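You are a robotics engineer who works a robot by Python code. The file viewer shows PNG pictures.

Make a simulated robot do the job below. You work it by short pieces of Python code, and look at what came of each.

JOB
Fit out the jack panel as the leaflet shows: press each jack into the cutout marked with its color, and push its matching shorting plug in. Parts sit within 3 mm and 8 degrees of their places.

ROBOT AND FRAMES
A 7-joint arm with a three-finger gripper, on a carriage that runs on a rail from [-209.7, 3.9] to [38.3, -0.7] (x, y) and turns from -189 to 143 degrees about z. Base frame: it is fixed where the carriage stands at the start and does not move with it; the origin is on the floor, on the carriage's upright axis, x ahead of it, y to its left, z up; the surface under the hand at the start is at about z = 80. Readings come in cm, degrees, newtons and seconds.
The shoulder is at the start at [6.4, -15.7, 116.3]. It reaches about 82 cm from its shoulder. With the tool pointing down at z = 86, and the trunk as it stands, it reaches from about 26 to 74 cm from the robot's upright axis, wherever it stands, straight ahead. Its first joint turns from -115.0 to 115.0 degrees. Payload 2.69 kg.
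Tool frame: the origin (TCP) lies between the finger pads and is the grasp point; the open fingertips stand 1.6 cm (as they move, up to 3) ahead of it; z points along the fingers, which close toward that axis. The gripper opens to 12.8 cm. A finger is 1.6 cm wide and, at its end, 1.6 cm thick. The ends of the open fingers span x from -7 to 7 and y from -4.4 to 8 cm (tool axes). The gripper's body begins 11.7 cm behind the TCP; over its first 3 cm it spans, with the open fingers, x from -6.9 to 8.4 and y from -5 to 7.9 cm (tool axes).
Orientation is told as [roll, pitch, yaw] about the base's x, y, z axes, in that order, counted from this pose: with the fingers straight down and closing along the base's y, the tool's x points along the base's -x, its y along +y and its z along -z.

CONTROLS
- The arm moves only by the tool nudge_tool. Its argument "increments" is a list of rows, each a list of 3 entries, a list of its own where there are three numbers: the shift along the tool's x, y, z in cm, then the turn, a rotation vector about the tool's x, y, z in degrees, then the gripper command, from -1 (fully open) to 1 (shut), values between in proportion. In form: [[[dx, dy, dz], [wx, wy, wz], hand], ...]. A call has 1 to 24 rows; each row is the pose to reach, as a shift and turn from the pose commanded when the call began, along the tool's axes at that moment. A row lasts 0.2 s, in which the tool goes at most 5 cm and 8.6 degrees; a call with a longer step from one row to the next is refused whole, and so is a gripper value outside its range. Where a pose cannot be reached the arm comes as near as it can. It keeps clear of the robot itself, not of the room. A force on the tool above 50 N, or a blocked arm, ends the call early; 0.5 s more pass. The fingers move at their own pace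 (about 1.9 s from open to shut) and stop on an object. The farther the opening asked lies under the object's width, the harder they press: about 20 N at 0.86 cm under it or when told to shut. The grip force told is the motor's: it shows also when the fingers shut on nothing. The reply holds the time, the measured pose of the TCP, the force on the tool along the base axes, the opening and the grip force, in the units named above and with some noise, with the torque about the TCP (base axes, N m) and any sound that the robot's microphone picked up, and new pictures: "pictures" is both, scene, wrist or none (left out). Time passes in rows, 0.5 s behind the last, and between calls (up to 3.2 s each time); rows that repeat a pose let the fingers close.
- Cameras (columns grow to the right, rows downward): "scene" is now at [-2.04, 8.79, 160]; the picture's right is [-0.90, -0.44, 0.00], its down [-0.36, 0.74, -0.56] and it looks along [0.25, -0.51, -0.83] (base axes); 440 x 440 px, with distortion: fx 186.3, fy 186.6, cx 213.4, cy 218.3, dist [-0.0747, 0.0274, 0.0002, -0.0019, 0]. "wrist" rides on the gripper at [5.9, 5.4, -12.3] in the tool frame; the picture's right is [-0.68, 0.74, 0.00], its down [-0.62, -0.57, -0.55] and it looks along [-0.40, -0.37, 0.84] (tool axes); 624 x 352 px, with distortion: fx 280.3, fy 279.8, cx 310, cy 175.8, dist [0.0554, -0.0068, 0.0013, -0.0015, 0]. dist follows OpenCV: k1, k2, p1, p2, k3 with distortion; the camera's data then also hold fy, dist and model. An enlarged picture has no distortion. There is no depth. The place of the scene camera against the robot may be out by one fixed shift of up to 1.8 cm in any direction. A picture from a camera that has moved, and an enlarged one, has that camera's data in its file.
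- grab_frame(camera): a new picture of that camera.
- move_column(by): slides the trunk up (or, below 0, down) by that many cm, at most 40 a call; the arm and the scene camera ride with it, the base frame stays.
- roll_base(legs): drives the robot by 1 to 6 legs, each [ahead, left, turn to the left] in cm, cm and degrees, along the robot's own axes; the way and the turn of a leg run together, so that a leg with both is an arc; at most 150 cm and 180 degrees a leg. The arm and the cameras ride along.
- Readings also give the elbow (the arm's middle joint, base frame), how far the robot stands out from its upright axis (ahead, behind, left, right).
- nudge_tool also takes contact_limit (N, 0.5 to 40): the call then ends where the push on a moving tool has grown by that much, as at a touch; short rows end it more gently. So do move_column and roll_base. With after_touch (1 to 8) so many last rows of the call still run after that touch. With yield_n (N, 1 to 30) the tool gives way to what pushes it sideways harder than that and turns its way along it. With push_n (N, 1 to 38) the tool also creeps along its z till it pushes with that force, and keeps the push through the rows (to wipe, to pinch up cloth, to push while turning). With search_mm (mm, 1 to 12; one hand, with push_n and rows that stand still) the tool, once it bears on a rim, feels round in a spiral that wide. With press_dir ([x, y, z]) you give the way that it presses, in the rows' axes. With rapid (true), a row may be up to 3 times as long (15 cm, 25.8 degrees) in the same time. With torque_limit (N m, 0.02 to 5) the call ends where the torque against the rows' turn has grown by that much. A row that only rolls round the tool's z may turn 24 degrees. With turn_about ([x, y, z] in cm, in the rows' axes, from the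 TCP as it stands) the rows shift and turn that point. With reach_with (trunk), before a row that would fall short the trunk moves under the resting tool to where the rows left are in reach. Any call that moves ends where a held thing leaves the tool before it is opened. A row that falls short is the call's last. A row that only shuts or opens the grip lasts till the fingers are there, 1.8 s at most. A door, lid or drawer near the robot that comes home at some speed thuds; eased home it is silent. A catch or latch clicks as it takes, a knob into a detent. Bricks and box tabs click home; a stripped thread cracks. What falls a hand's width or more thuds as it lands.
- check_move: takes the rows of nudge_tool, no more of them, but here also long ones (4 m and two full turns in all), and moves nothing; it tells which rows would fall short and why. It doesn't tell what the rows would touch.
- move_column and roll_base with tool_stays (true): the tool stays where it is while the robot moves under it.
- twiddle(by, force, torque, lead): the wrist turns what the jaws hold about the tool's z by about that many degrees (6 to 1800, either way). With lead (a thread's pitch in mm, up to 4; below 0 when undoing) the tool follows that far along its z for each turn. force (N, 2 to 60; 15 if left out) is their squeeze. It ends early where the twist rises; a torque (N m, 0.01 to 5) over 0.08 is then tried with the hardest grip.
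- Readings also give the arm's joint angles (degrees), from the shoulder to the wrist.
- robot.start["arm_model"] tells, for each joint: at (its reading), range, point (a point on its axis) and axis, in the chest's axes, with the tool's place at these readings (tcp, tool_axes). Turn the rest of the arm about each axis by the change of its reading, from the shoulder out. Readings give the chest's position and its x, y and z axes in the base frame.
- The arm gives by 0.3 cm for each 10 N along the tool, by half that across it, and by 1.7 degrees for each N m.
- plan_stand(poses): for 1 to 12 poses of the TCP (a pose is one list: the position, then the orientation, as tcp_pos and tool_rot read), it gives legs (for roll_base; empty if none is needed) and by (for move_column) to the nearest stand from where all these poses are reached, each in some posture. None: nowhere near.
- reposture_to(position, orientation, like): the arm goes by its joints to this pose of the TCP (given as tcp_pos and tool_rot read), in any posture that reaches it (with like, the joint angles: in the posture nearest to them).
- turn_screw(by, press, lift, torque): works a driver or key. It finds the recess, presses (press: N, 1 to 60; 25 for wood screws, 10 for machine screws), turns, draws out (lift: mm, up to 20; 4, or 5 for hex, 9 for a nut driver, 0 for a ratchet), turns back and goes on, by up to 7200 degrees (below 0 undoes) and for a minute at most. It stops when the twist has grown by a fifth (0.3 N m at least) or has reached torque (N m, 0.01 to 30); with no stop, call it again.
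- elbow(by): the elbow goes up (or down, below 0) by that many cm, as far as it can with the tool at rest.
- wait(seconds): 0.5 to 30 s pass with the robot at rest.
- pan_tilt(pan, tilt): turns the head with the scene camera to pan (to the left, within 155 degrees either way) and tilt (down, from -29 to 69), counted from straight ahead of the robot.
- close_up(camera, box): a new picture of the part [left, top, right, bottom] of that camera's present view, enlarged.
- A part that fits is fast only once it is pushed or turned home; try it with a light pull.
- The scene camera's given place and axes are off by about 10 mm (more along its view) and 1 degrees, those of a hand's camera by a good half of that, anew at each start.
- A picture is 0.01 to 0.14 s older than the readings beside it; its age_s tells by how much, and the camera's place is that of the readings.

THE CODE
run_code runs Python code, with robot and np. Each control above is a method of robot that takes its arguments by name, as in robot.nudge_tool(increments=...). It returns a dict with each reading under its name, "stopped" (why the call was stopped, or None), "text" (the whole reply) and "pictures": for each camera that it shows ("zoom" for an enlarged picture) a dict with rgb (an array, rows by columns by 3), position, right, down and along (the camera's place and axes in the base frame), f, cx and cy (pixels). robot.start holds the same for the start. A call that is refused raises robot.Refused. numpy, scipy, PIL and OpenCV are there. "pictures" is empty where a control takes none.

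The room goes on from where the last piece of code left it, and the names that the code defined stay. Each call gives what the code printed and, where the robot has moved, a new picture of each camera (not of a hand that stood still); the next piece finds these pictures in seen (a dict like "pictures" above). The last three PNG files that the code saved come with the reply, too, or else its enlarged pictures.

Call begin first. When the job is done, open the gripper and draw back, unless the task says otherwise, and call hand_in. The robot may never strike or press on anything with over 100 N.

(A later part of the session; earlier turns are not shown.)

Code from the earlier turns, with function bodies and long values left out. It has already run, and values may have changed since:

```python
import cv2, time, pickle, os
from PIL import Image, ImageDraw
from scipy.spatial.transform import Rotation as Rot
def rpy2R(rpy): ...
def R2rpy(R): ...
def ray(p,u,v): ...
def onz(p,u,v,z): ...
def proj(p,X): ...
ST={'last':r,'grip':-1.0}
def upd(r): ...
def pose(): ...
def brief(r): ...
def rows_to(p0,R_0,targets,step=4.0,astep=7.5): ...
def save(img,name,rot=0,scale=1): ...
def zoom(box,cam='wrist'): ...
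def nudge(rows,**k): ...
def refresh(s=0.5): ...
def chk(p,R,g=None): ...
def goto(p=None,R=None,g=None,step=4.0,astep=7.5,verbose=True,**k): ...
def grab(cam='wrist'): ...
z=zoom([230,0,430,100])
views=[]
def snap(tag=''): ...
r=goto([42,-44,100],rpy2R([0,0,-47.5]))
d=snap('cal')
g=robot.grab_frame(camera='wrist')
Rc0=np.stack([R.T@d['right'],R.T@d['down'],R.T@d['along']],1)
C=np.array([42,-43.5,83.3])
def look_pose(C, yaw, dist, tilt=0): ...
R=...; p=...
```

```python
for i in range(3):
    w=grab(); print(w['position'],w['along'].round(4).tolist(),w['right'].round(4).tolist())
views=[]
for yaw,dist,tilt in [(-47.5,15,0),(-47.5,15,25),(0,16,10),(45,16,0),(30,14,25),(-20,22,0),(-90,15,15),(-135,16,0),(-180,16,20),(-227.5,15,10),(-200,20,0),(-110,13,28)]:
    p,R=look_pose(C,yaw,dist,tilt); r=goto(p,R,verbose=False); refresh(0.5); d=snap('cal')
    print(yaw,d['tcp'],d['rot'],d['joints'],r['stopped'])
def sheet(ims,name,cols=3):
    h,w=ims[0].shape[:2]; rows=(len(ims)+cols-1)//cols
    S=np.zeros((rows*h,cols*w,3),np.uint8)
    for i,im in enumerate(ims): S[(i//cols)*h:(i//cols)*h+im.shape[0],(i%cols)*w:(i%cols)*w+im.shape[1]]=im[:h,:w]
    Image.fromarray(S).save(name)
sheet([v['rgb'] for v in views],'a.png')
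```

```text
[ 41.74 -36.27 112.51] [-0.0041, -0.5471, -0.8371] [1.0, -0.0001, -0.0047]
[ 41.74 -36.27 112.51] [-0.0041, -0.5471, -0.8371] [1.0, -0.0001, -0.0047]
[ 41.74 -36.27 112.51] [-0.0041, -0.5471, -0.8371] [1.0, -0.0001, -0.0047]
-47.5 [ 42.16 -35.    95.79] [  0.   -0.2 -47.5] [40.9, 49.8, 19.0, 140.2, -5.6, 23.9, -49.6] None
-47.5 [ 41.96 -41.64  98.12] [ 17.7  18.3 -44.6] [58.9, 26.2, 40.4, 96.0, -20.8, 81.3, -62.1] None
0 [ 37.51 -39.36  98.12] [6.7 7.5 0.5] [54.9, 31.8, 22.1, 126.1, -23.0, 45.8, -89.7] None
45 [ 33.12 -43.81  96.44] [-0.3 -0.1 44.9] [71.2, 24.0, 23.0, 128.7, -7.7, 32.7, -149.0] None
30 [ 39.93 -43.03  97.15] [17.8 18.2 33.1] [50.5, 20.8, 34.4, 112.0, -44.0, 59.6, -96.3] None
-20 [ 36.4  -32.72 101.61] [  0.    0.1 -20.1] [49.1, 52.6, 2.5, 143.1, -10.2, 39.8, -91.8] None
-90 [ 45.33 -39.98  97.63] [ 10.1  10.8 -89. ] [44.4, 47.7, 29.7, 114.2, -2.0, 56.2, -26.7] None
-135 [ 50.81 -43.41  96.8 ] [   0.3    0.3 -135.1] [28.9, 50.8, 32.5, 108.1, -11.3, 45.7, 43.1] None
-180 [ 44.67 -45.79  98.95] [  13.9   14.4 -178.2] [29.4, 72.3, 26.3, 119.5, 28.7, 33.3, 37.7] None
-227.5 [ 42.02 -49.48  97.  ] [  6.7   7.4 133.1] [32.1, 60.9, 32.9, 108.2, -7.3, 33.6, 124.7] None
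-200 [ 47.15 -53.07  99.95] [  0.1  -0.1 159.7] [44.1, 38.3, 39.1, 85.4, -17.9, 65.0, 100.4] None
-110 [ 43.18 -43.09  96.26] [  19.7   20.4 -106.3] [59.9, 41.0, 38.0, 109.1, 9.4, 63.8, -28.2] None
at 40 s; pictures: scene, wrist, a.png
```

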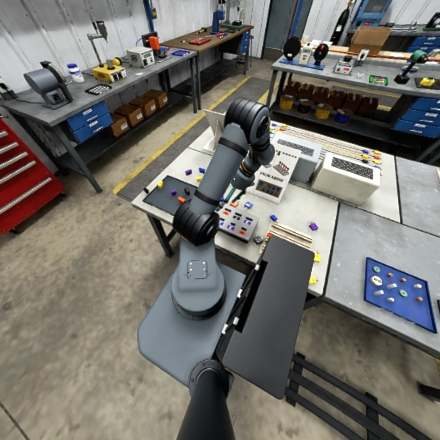

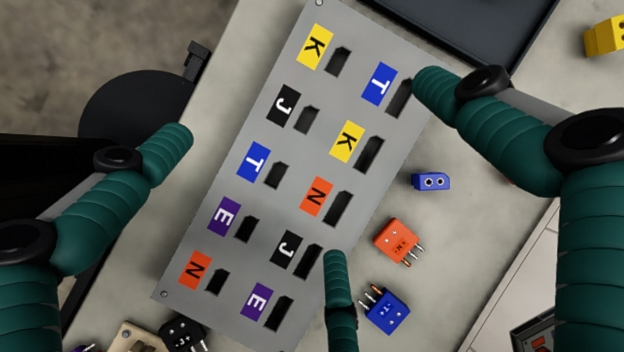

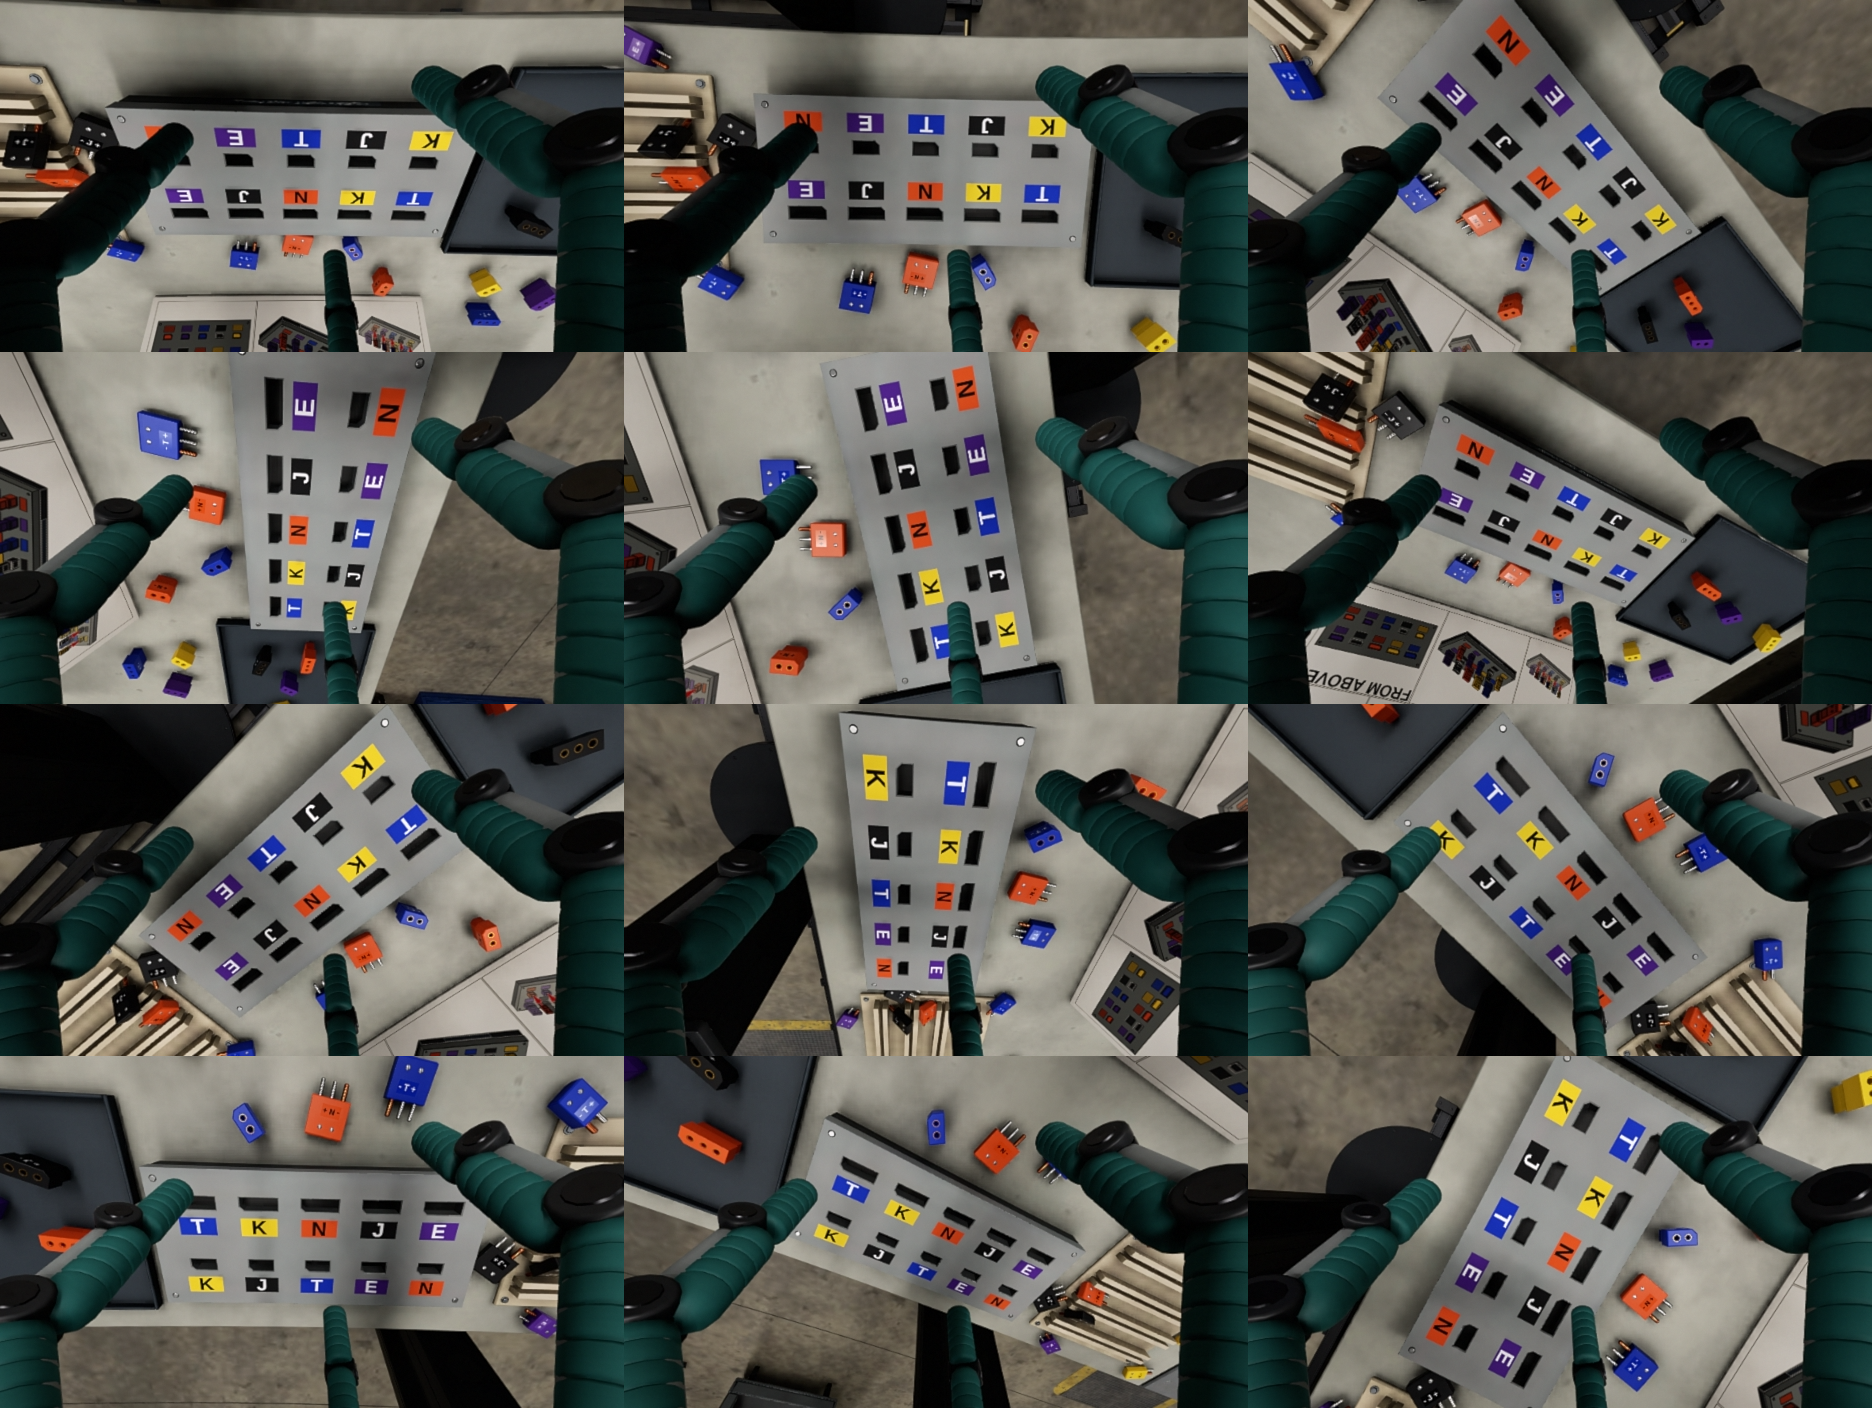

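```python
def camR(d): 
    M=np.stack([d['right'],d['down'],d['along']],1); U,_,Vt=np.linalg.svd(M); return U@Vt
ts=[];rs=[]
for d in views:
    R=rpy2R(d['rot']); ts.append(R.T@(d['position']-d['tcp'])); rs.append(R.T@camR(d))
ts=np.array(ts); Rn=Rot.from_matrix(np.array(rs)).mean().as_matrix(); tn=ts.mean(0)
print(tn,ts.std(0),Rn.round(4)); print([round(np.degrees(Rot.from_matrix(Rn.T@x).magnitude()),2) for x in rs])
CAL={'dr':np.zeros(3),'dt':np.zeros(3)}
def fix(d,cal=None):
    cal=cal or CAL
    Rc=camR(d); e=dict(d); e['position']=np.array(d['position'])+Rc@cal['dt']; R2=Rc@Rot.from_rotvec(cal['dr']).as_matrix()
    e['right'],e['down'],e['along']=R2.T; return e
def fproj(p,X):
    X=np.asarray(X,float)-p['position']
    z=X@p['along']; x=X@p['right']/z; y=X@p['down']/z
    if p.get('dist') is not None:
        k1,k2,p1,p2,k3=p['dist']; r2=x*x+y*y; s=1+k1*r2+k2*r2*r2
        x,y=x*s+2*p1*x*y+p2*(r2+2*x*x), y*s+p1*(r2+2*y*y)+2*p2*x*y
    return np.stack([x*p['f']+p['cx'],y*p.get('fy',p['f'])+p['cy']],-1)
def ortho(p,x0,x1,y0,y1,z,res=0.05):
    # image: right = -x, down = +y  (as seen from the robot)
    xs=np.arange(x1,x0,-res); ys=np.arange(y0,y1,res)
    X,Y=np.meshgrid(xs,ys); uv=fproj(p,np.stack([X,Y,np.full_like(X,z)],-1)).astype(np.float32)
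    return cv2.remap(p['rgb'],uv[...,0],uv[...,1],cv2.INTER_CUBIC)
sheet([ortho(fix(v),23,62,-54,-33,83.3,0.0625) for v in views],'a.png')
```

```text
[  5.88   5.45 -12.36] [0.09 0.06 0.07] [[-0.68 -0.62 -0.4 ]
 [ 0.74 -0.57 -0.37]
 [-0.   -0.55  0.84]]
[np.float64(0.06), np.float64(0.08), np.float64(0.15), np.float64(0.02), np.float64(0.11), np.float64(0.13), np.float64(0.24), np.float64(0.16), np.float64(0.12), np.float64(0.07), np.float64(0.1), np.float64(0.12)]
at 40 s; pictures: a.png
```

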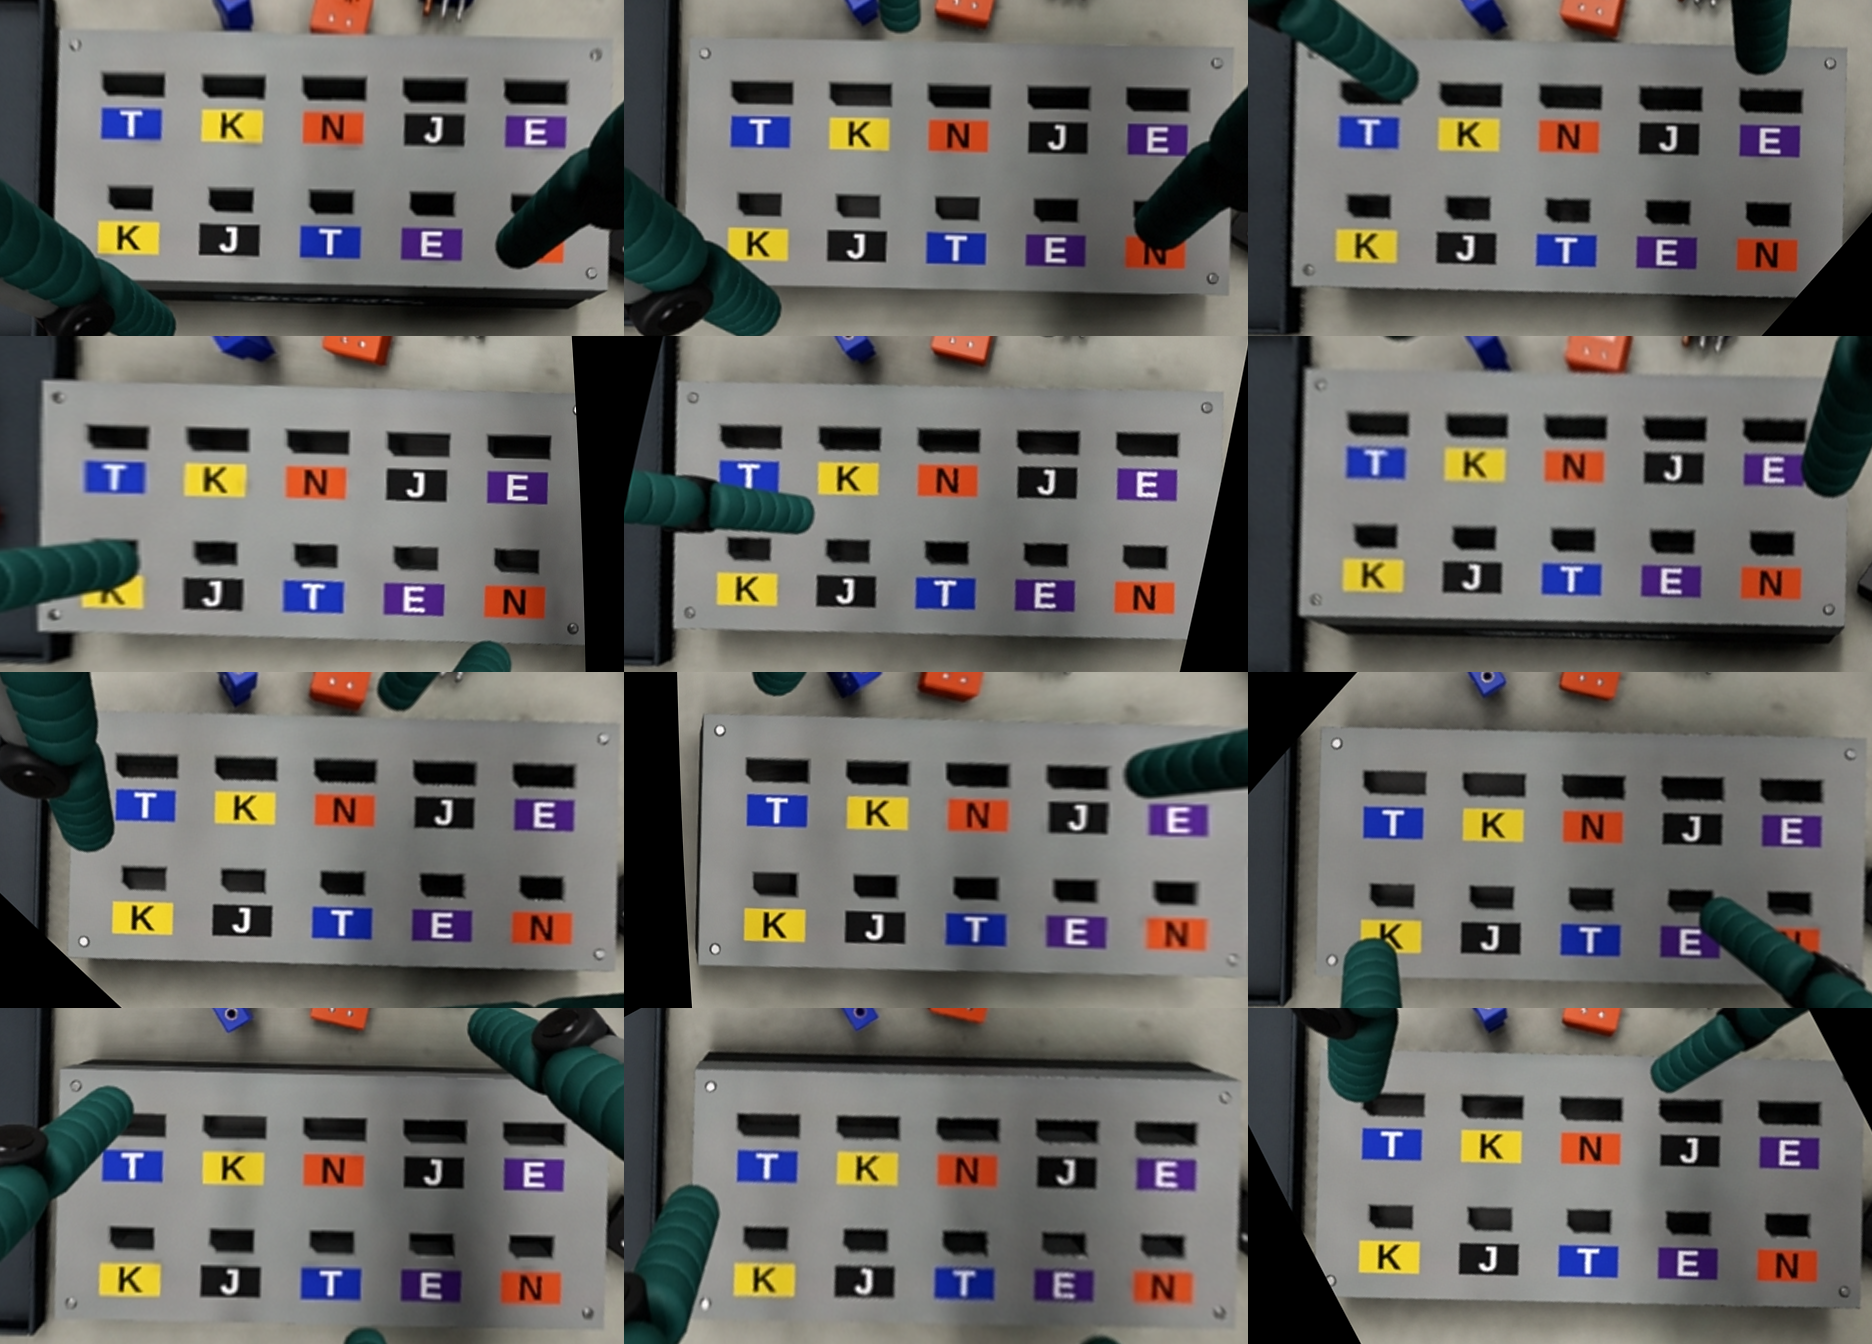

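```python
from scipy.optimize import least_squares
res=0.04
def o2w(u,v,x1=62,y0=-54,res=res): return x1-u*res, y0+v*res
ref=ortho(fix(views[8]),23,62,-54,-33,83.3,res); ref2=ortho(fix(views[6]),23,62,-54,-33,83.3,res); ref3=ortho(fix(views[7]),23,62,-54,-33,83.3,res)
# templates from view 7 and 8 (label centres in the 0.0625 sheet)
lab8=[(145,151),(245,154),(345,155),(444,157),(544,159),(143,266),(243,267),(342,269)]
tm=[];
def crop(im,c,hw=(56,32)):
    return cv2.getRectSubPix(im,(2*hw[0]+1,2*hw[1]+1),(float(c[0]),float(c[1])))
k=0.0625/res
for c in lab8: tm.append((crop(ref,(c[0]*k,c[1]*k)),o2w(c[0]*k,c[1]*k)))
for c in [(442,254),(541,256)]: tm.append((crop(ref2,(c[0]*k,c[1]*k)),o2w(c[0]*k,c[1]*k)))
def match(views,pts,z,rad=45,thr=0.85):
    obs=[]
    for i,v in enumerate(views):
        f=fix(v); im=ortho(f,23,62,-54,-33,z,res)
        for j,(t,_) in enumerate(tm):
            x,y=pts[j][:2]; c=((62-x)/res,(y+54)/res); c=(round(c[0]),round(c[1]))
            reg=crop(im,c,(56+rad,32+rad)); m=cv2.matchTemplate(reg,t,cv2.TM_CCOEFF_NORMED)
            a,b=np.unravel_index(m.argmax(),m.shape)
            if m.max()<thr or a in(0,2*rad) or b in (0,2*rad): continue
            da=0.5*(m[a-1,b]-m[a+1,b])/(m[a-1,b]-2*m[a,b]+m[a+1,b]); db=0.5*(m[a,b-1]-m[a,b+1])/(m[a,b-1]-2*m[a,b]+m[a,b+1])
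            X=o2w(c[0]+b+db-rad,c[1]+a+da-rad); obs.append((i,j,fproj(f,np.array([X[0],X[1],z]))))
    return obs
pts=np.array([[*c,83.3] for _,c in tm])
def ba(obs,pts):
    def f(x):
        cal={'dr':x[:3],'dt':x[3:6]}; P=x[6:].reshape(-1,3); F=[fix(v,cal) for v in views]
        return np.concatenate([fproj(F[i],P[j])-uv for i,j,uv in obs])
    s=least_squares(f,np.r_[CAL['dr'],CAL['dt'],pts.ravel()],loss='soft_l1',f_scale=0.7)
    return s
for it in range(2):
    obs=match(views,pts,pts[:,2].mean(),rad=45 if it==0 else 15); s=ba(obs,pts)
    CAL={'dr':s.x[:3],'dt':s.x[3:6]}; pts=s.x[6:].reshape(-1,3)
    print(len(obs),np.degrees(CAL['dr']),CAL['dt'],'rms',np.sqrt((s.fun**2).mean()))
print(pts)
e=s.fun.reshape(-1,2)
for i in range(len(views)): print(i,np.mean([e[n] for n,o in enumerate(obs) if o[0]==i],0),np.std([e[n] for n,o in enumerate(obs) if o[0]==i],0))
sheet([ortho(fix(v),23,62,-54,-33,pts[:,2].mean(),0.0625) for v in views],'a.png')
```

```text
97 [-0.16  0.22  0.45] [-0.15 -0.65 -0.83] rms 0.5840089887858851
51 [0.32 0.31 0.97] [-0.19 -0.38 -2.36] rms 0.5034812155773303
[[   54.01   -45.37    84.36]
 [   47.52   -45.05    84.29]
 [   41.03   -44.86    84.29]
 [   34.61   -44.64    84.34]
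 [   28.01   -44.46    84.1 ]
 [-2556.21   296.69 -1071.95]
 [   47.77   -37.71    84.35]
 [   41.33   -37.44    84.27]
 [   34.83   -37.24    84.32]
 [   28.49   -37.02    84.45]]
numpy/_core/fromnumeric.py:3860: RuntimeWarning: Mean of empty slice.
  return _methods._mean(a, axis=axis, dtype=dtype,
numpy/_core/_methods.py:144: RuntimeWarning: invalid value encountered in scalar divide
  ret = ret.dtype.type(ret / rcount)
numpy/_core/_methods.py:222: RuntimeWarning: Degrees of freedom <= 0 for slice
  ret = _var(a, axis=axis, dtype=dtype, out=out, ddof=ddof,
numpy/_core/_methods.py:180: RuntimeWarning: invalid value encountered in divide
  arrmean = um.true_divide(arrmean, div, out=arrmean,
numpy/_core/_methods.py:214: RuntimeWarning: invalid value encountered in scalar divide
  ret = ret.dtype.type(ret / rcount)
0 nan nan
1 [0.39 0.06] [0.14 0.26]
2 [-0.8  -0.19] [0.2  0.21]
3 [0.17 0.09] [0. 0.]
4 [0.28 0.15] [0.18 0.39]
5 [-0.12  0.06] [0.48 0.15]
6 [1.17 0.45] [0.18 0.16]
7 [-0.44 -0.04] [0.23 0.02]
8 [-0.28 -0.37] [0.14 0.27]
9 [0.68 0.1 ] [0.17 0.07]
10 nan nan
11 [-0.51 -0.07] [0.13 0.24]
at 40 s; pictures: a.png
```

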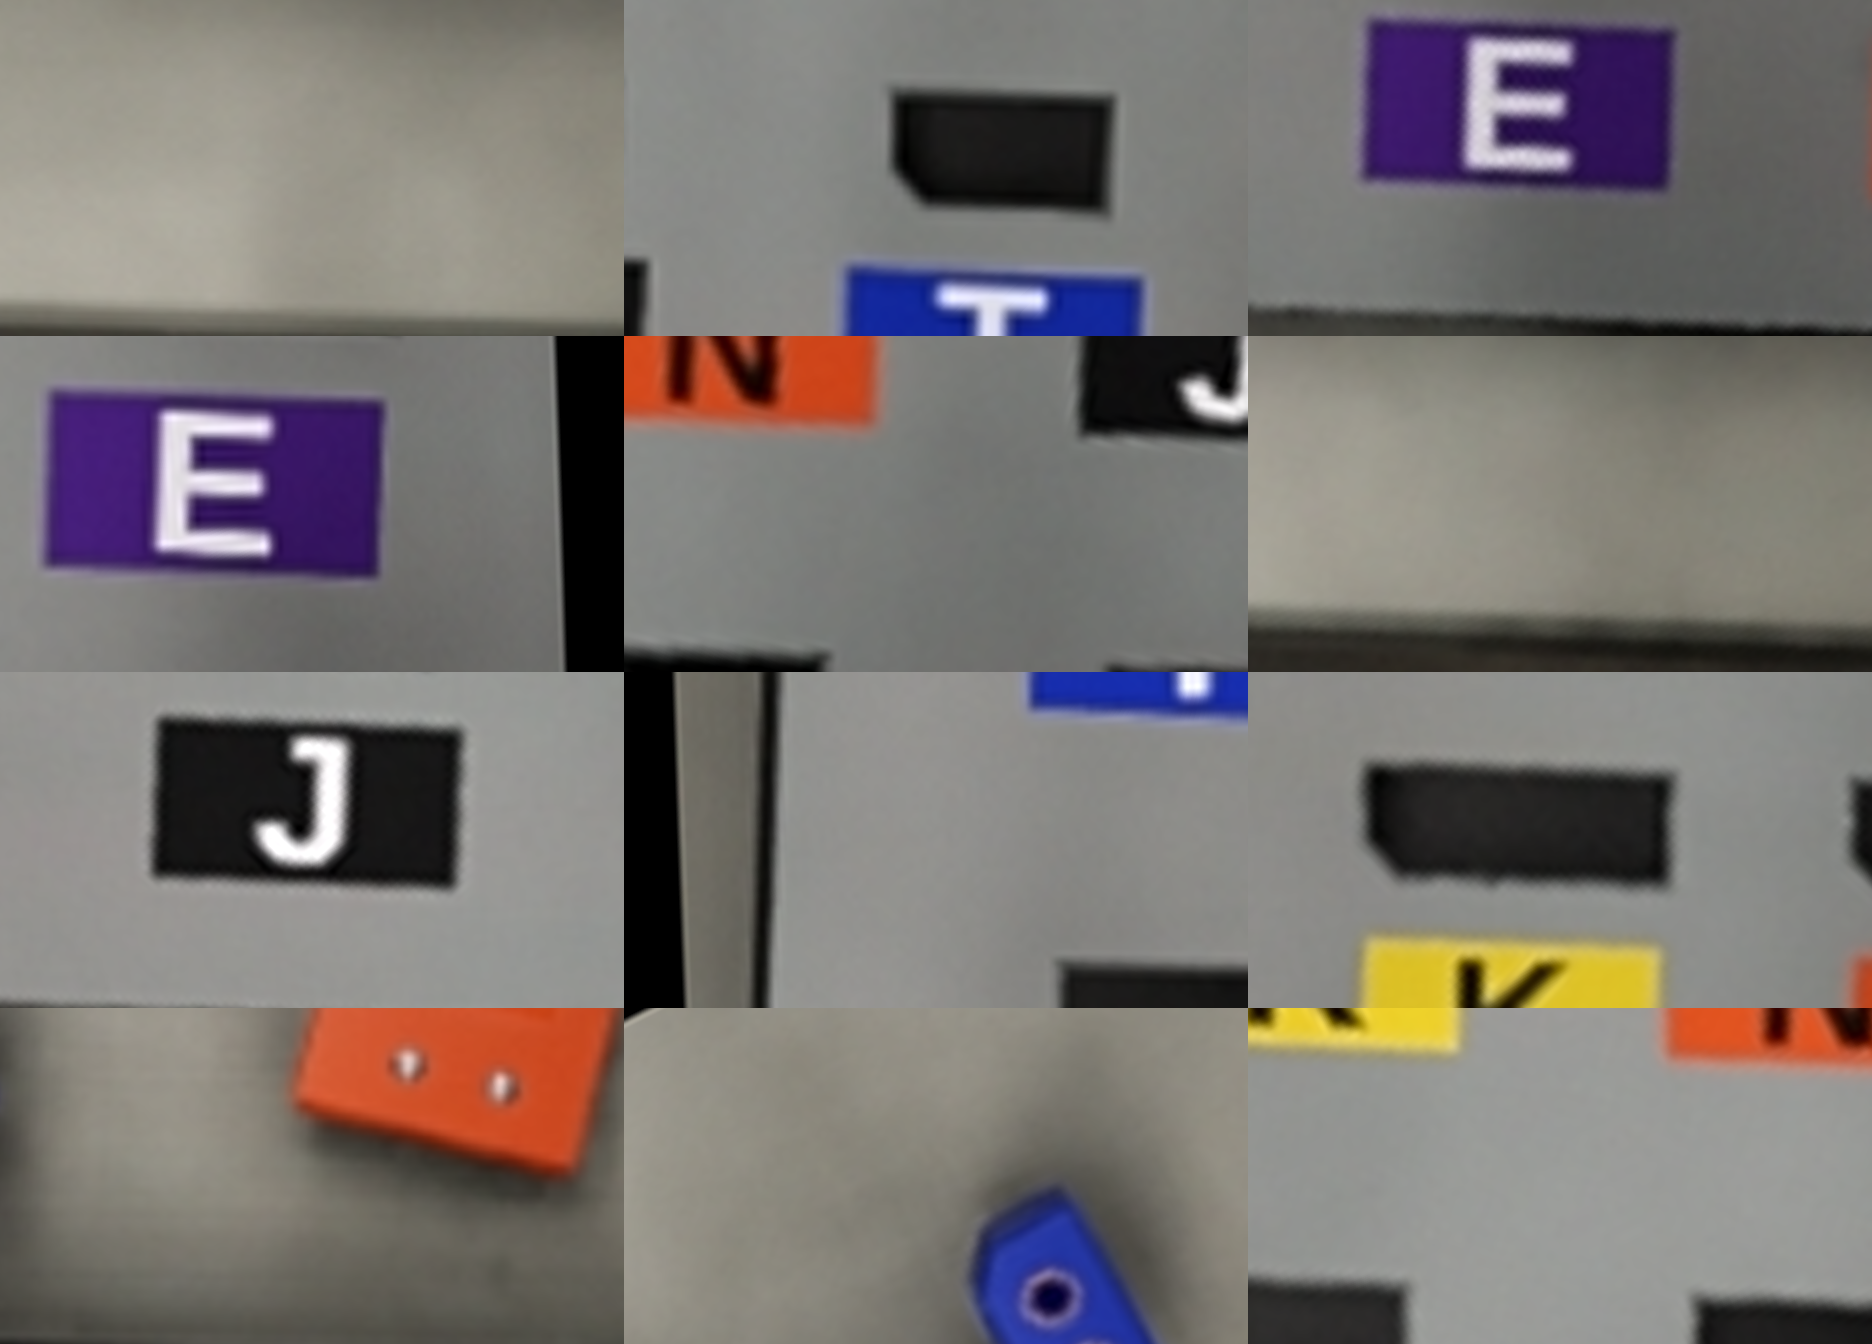

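```python
tm[5]=(crop(ref2,(141*k,247*k)),o2w(141*k,247*k))
CAL={'dr':np.radians([-0.16,0.22,0.45]),'dt':np.array([-0.15,-0.65,-0.83])}
pts=np.array([[*c,83.3] for _,c in tm])
def ba(obs,pts,prior=True):
    def f(x):
        cal={'dr':x[:3],'dt':x[3:6]}; P=np.c_[x[7:].reshape(-1,2),np.full(len(pts),x[6])]; F=[fix(v,cal) for v in views]
        return np.concatenate([fproj(F[i],P[j])-uv for i,j,uv in obs])
    s=least_squares(f,np.r_[CAL['dr'],CAL['dt'],pts[:,2].mean(),pts[:,:2].ravel()],loss='soft_l1',f_scale=0.7)
    return s
for it in range(3):
    obs=match(views,pts,pts[:,2].mean(),rad=45 if it==0 else 15); s=ba(obs,pts)
    CAL={'dr':s.x[:3],'dt':s.x[3:6]}; pts=np.c_[s.x[7:].reshape(-1,2),np.full(len(pts),s.x[6])]
    print(len(obs),np.degrees(CAL['dr']),CAL['dt'],s.x[6],'rms',np.sqrt((s.fun**2).mean()))
    if it==0:
        # new templates from the calibrated views
        zz=s.x[6]
        for j in range(10):
            src=8 if j in (0,1,2,3,4,6,7) else 7
            im=ortho(fix(views[src]),23,62,-54,-33,zz,res); tm[j]=(crop(im,((62-pts[j,0])/res,(pts[j,1]+54)/res)),pts[j,:2])
print(pts)
cov=np.linalg.inv(s.jac.T@s.jac); print(np.sqrt(np.diag(cov))[:7])
e=s.fun.reshape(-1,2)
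for i in range(len(views)): print(i,np.mean([e[n] for n,o in enumerate(obs) if o[0]==i],0),np.std([e[n] for n,o in enumerate(obs) if o[0]==i],0))
sheet([ortho(fix(v),23,62,-54,-33,pts[:,2].mean(),0.0625) for v in views],'a.png')
```

```text
110 [-0.13  0.26  0.39] [-0.17 -0.63 -0.62] 84.04996916142758 rms 0.6006889074661873
111 [-0.1   0.25  0.39] [-0.16 -0.62 -0.59] 84.04074852965681 rms 0.6000075000257885
111 [-0.1   0.25  0.39] [-0.16 -0.62 -0.59] 84.0411083176722 rms 0.5998197691582225
[[ 53.46 -45.22  84.04]
 [ 47.34 -44.98  84.04]
 [ 41.17 -44.85  84.04]
 [ 35.07 -44.69  84.04]
 [ 28.88 -44.52  84.04]
 [ 53.8  -38.05  84.04]
 [ 47.5  -38.02  84.04]
 [ 41.42 -37.85  84.04]
 [ 35.21 -37.54  84.04]
 [ 29.11 -37.39  84.04]]
[0.   0.01 0.01 0.16 0.13 0.62 0.08]
0 [-0.63  0.41] [0.31 0.12]
1 [0.45 0.05] [0.1  0.08]
2 [-0.92 -0.69] [0.12 0.14]
3 [0.53 0.34] [0.14 0.2 ]
4 [0.16 0.27] [0.13 0.21]
5 [0.21 0.17] [0.26 0.27]
6 [1.48 0.29] [0.07 0.24]
7 [-0.92 -0.41] [0.05 0.23]
8 [-0.16 -0.73] [0.15 0.05]
9 [ 0.8  -0.41] [0.22 0.13]
10 [-0.15  0.25] [0.24 0.14]
11 [-0.45  0.12] [0.16 0.15]
at 40 s; pictures: a.png
```

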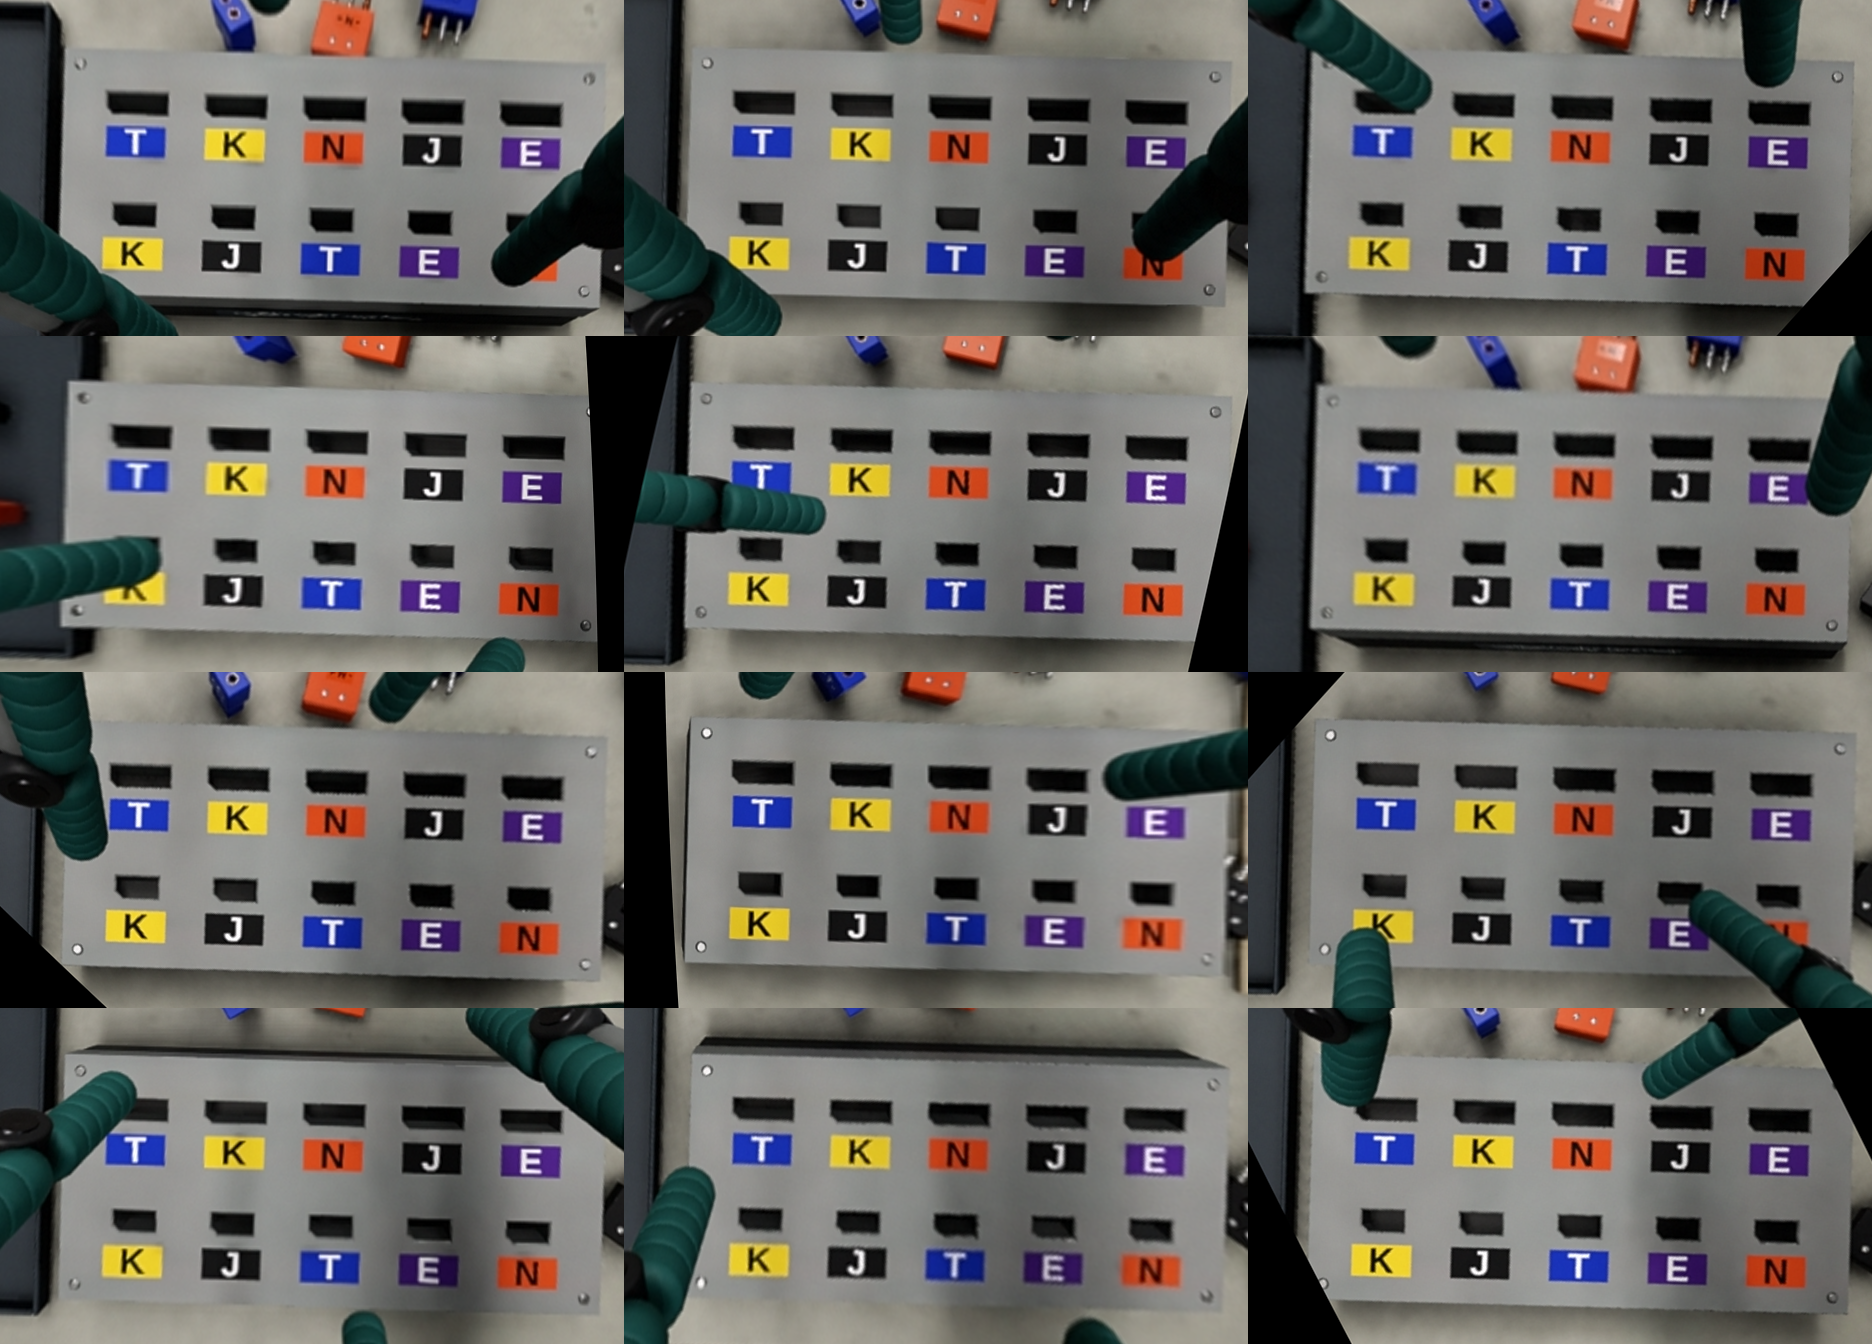

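```python
r=goto([42,-43,100],rpy2R([0,0,-47.5]))
A=[];B=[]
for i in range(8):
    r=refresh(0.5); w=grab(); R=camR(w)@Rn.T; A.append(np.r_[r['tcp_pos'],r['tool_rot']]); B.append(np.r_[w['position']-R@tn,R2rpy(R)])
A=np.array(A);B=np.array(B)
print(A.mean(0),A.std(0).round(3).tolist()); print(B.mean(0),B.std(0).round(3).tolist()); print((A-B).std(0).round(3).tolist())
ims=[];sc=[]
FV={}
for g in [-0.5,0,0.3,0.5,0.7,1.0]:
    r=nudge([[[0,0,0],[0,0,0],g]]); ST['grip']=g; r=refresh(0.5)
    print(g,r['grip_width'],r['grip_force']); w=grab(); FV[g]=w; ims.append(w['rgb']); sc.append(zoom([200,140,270,210],'scene')['rgb'])
sheet(ims,'a.png'); sheet(sc,'b.png')
```

```text
t 41.8 pos [41.95, -42.77, 100.14] rot [0.2, -0.3, -47.0] F [0.4, 0.4, 0.4] T [-0.03, -0.03, 0.02] w 12.81 0.0 stop None
[ 41.96 -42.79 100.14   0.09  -0.19 -47.2 ] [0.0, 0.0, 0.0, 0.033, 0.033, 0.0]
[ 41.85 -42.9  100.02   0.06  -0.1  -47.29] [0.001, 0.004, 0.001, 0.008, 0.005, 0.014]
[0.001, 0.004, 0.001, 0.025, 0.038, 0.014]
-0.5 9.61 0.0
0 6.4 0.0
0.3 4.49 0.0
0.5 3.2 0.1
0.7 1.88 0.0
1.0 0.21 20.2
at 53 s; pictures: scene, wrist, a.png, b.png
```

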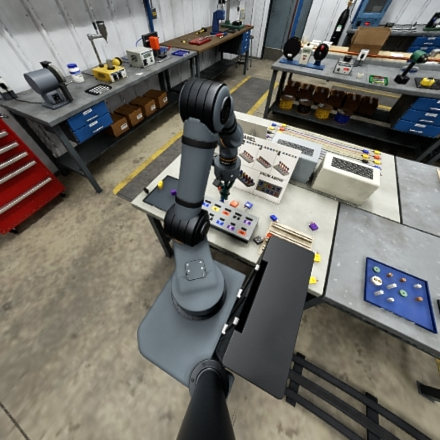

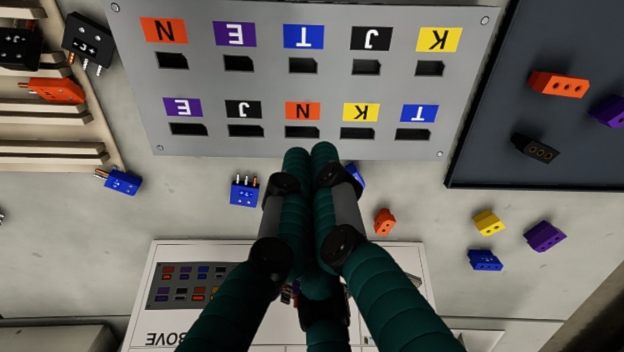

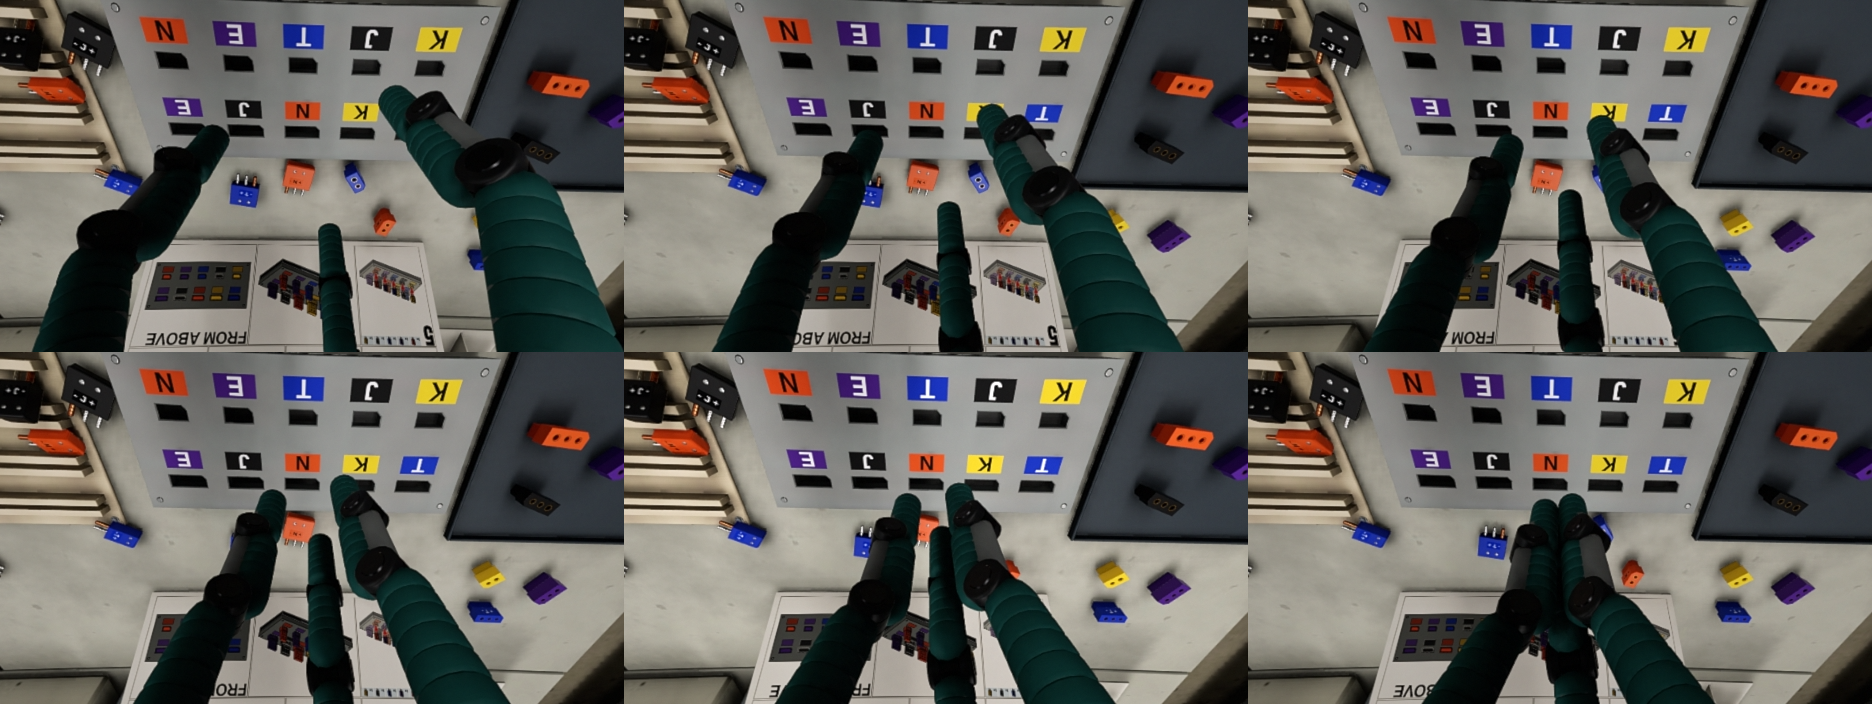

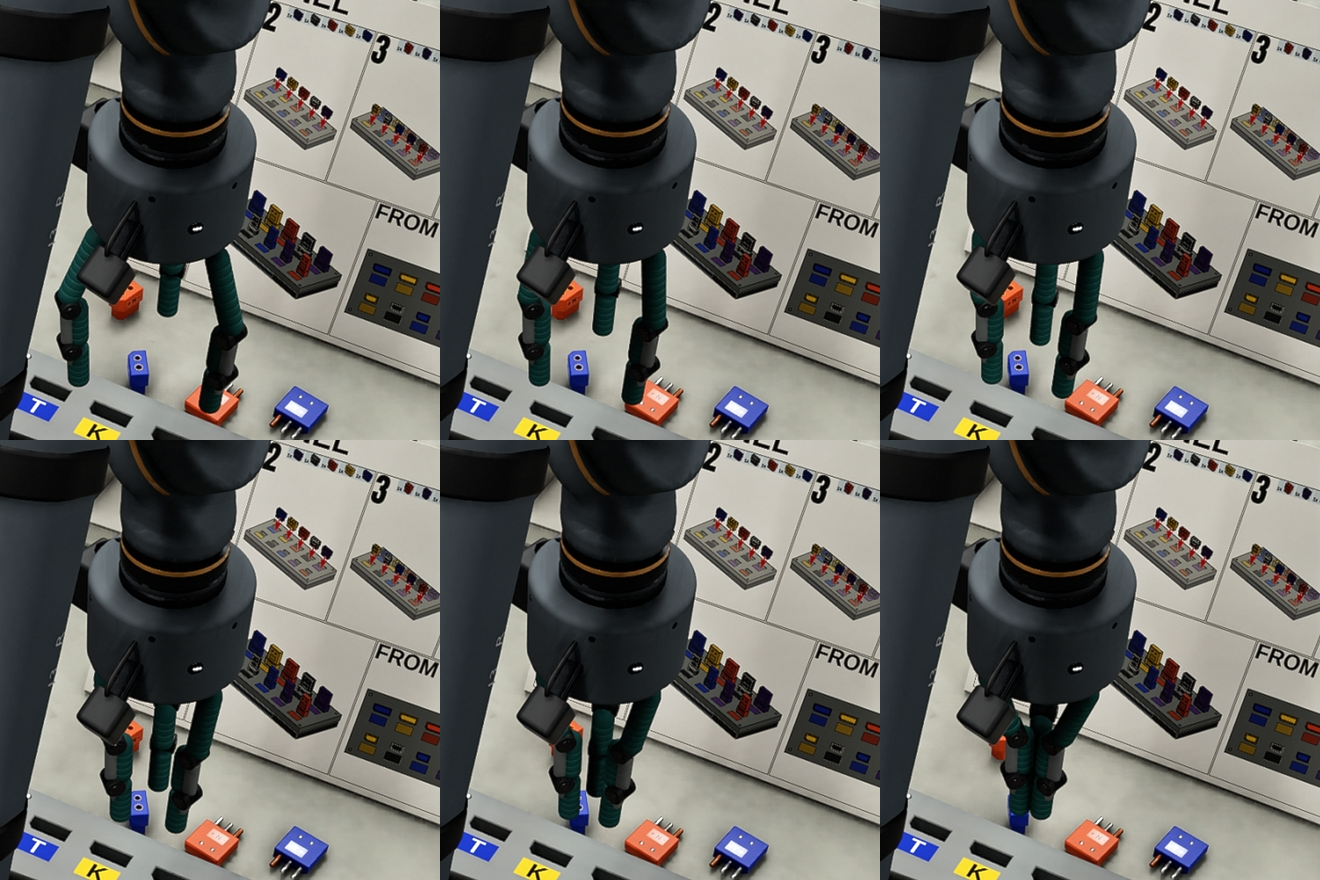

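```python
def alt(v,a):
    RA=rpy2R(v['rot']); pA=v['tcp']; RB=camR(v)@Rn.T; pB=v['position']-RB@tn
    R=RB@Rot.from_rotvec(a*Rot.from_matrix(RB.T@RA).as_rotvec()).as_matrix(); p=pB+a*(pA-pB)
    e=dict(v); e['position']=p+R@tn; e['right'],e['down'],e['along']=(R@Rn).T; return e
V0=list(views)
for a in [0,0.5,1]:
    views=[alt(v,a) for v in V0]; s=ba(obs,pts); print(a,np.degrees(s.x[:3]),s.x[3:7],np.sqrt((s.fun**2).mean()))
views=V0
r=nudge([[[0,0,0],[0,0,0],0.5]]); ST['grip']=0.5
z=zoom([230,110,400,230]); save(z['rgb'],'a.png',scale=2); ZF=z
print({k:v for k,v in z.items() if k!='rgb'})
```

```text
0 [-0.1   0.25  0.39] [-0.16 -0.62 -0.59 84.04] 0.5998198353610338
0.5 [-0.28  0.18  0.54] [-0.12 -0.7  -0.46 84.1 ] 0.4416622867606597
1 [-0.5   0.04  0.97] [-0.05 -0.79 -0.5  84.17] 0.45787092515124683
{'position': array([ 41.84, -34.87, 112.38]), 'right': array([1., 0., 0.]), 'down': array([ 0.  , -0.84,  0.55]), 'along': array([ 0.  , -0.55, -0.84]), 'f': 818.4, 'cx': 297.2, 'cy': 192.0, 'age_s': 0.029}
at 54 s; pictures: scene, wrist, a.png
```

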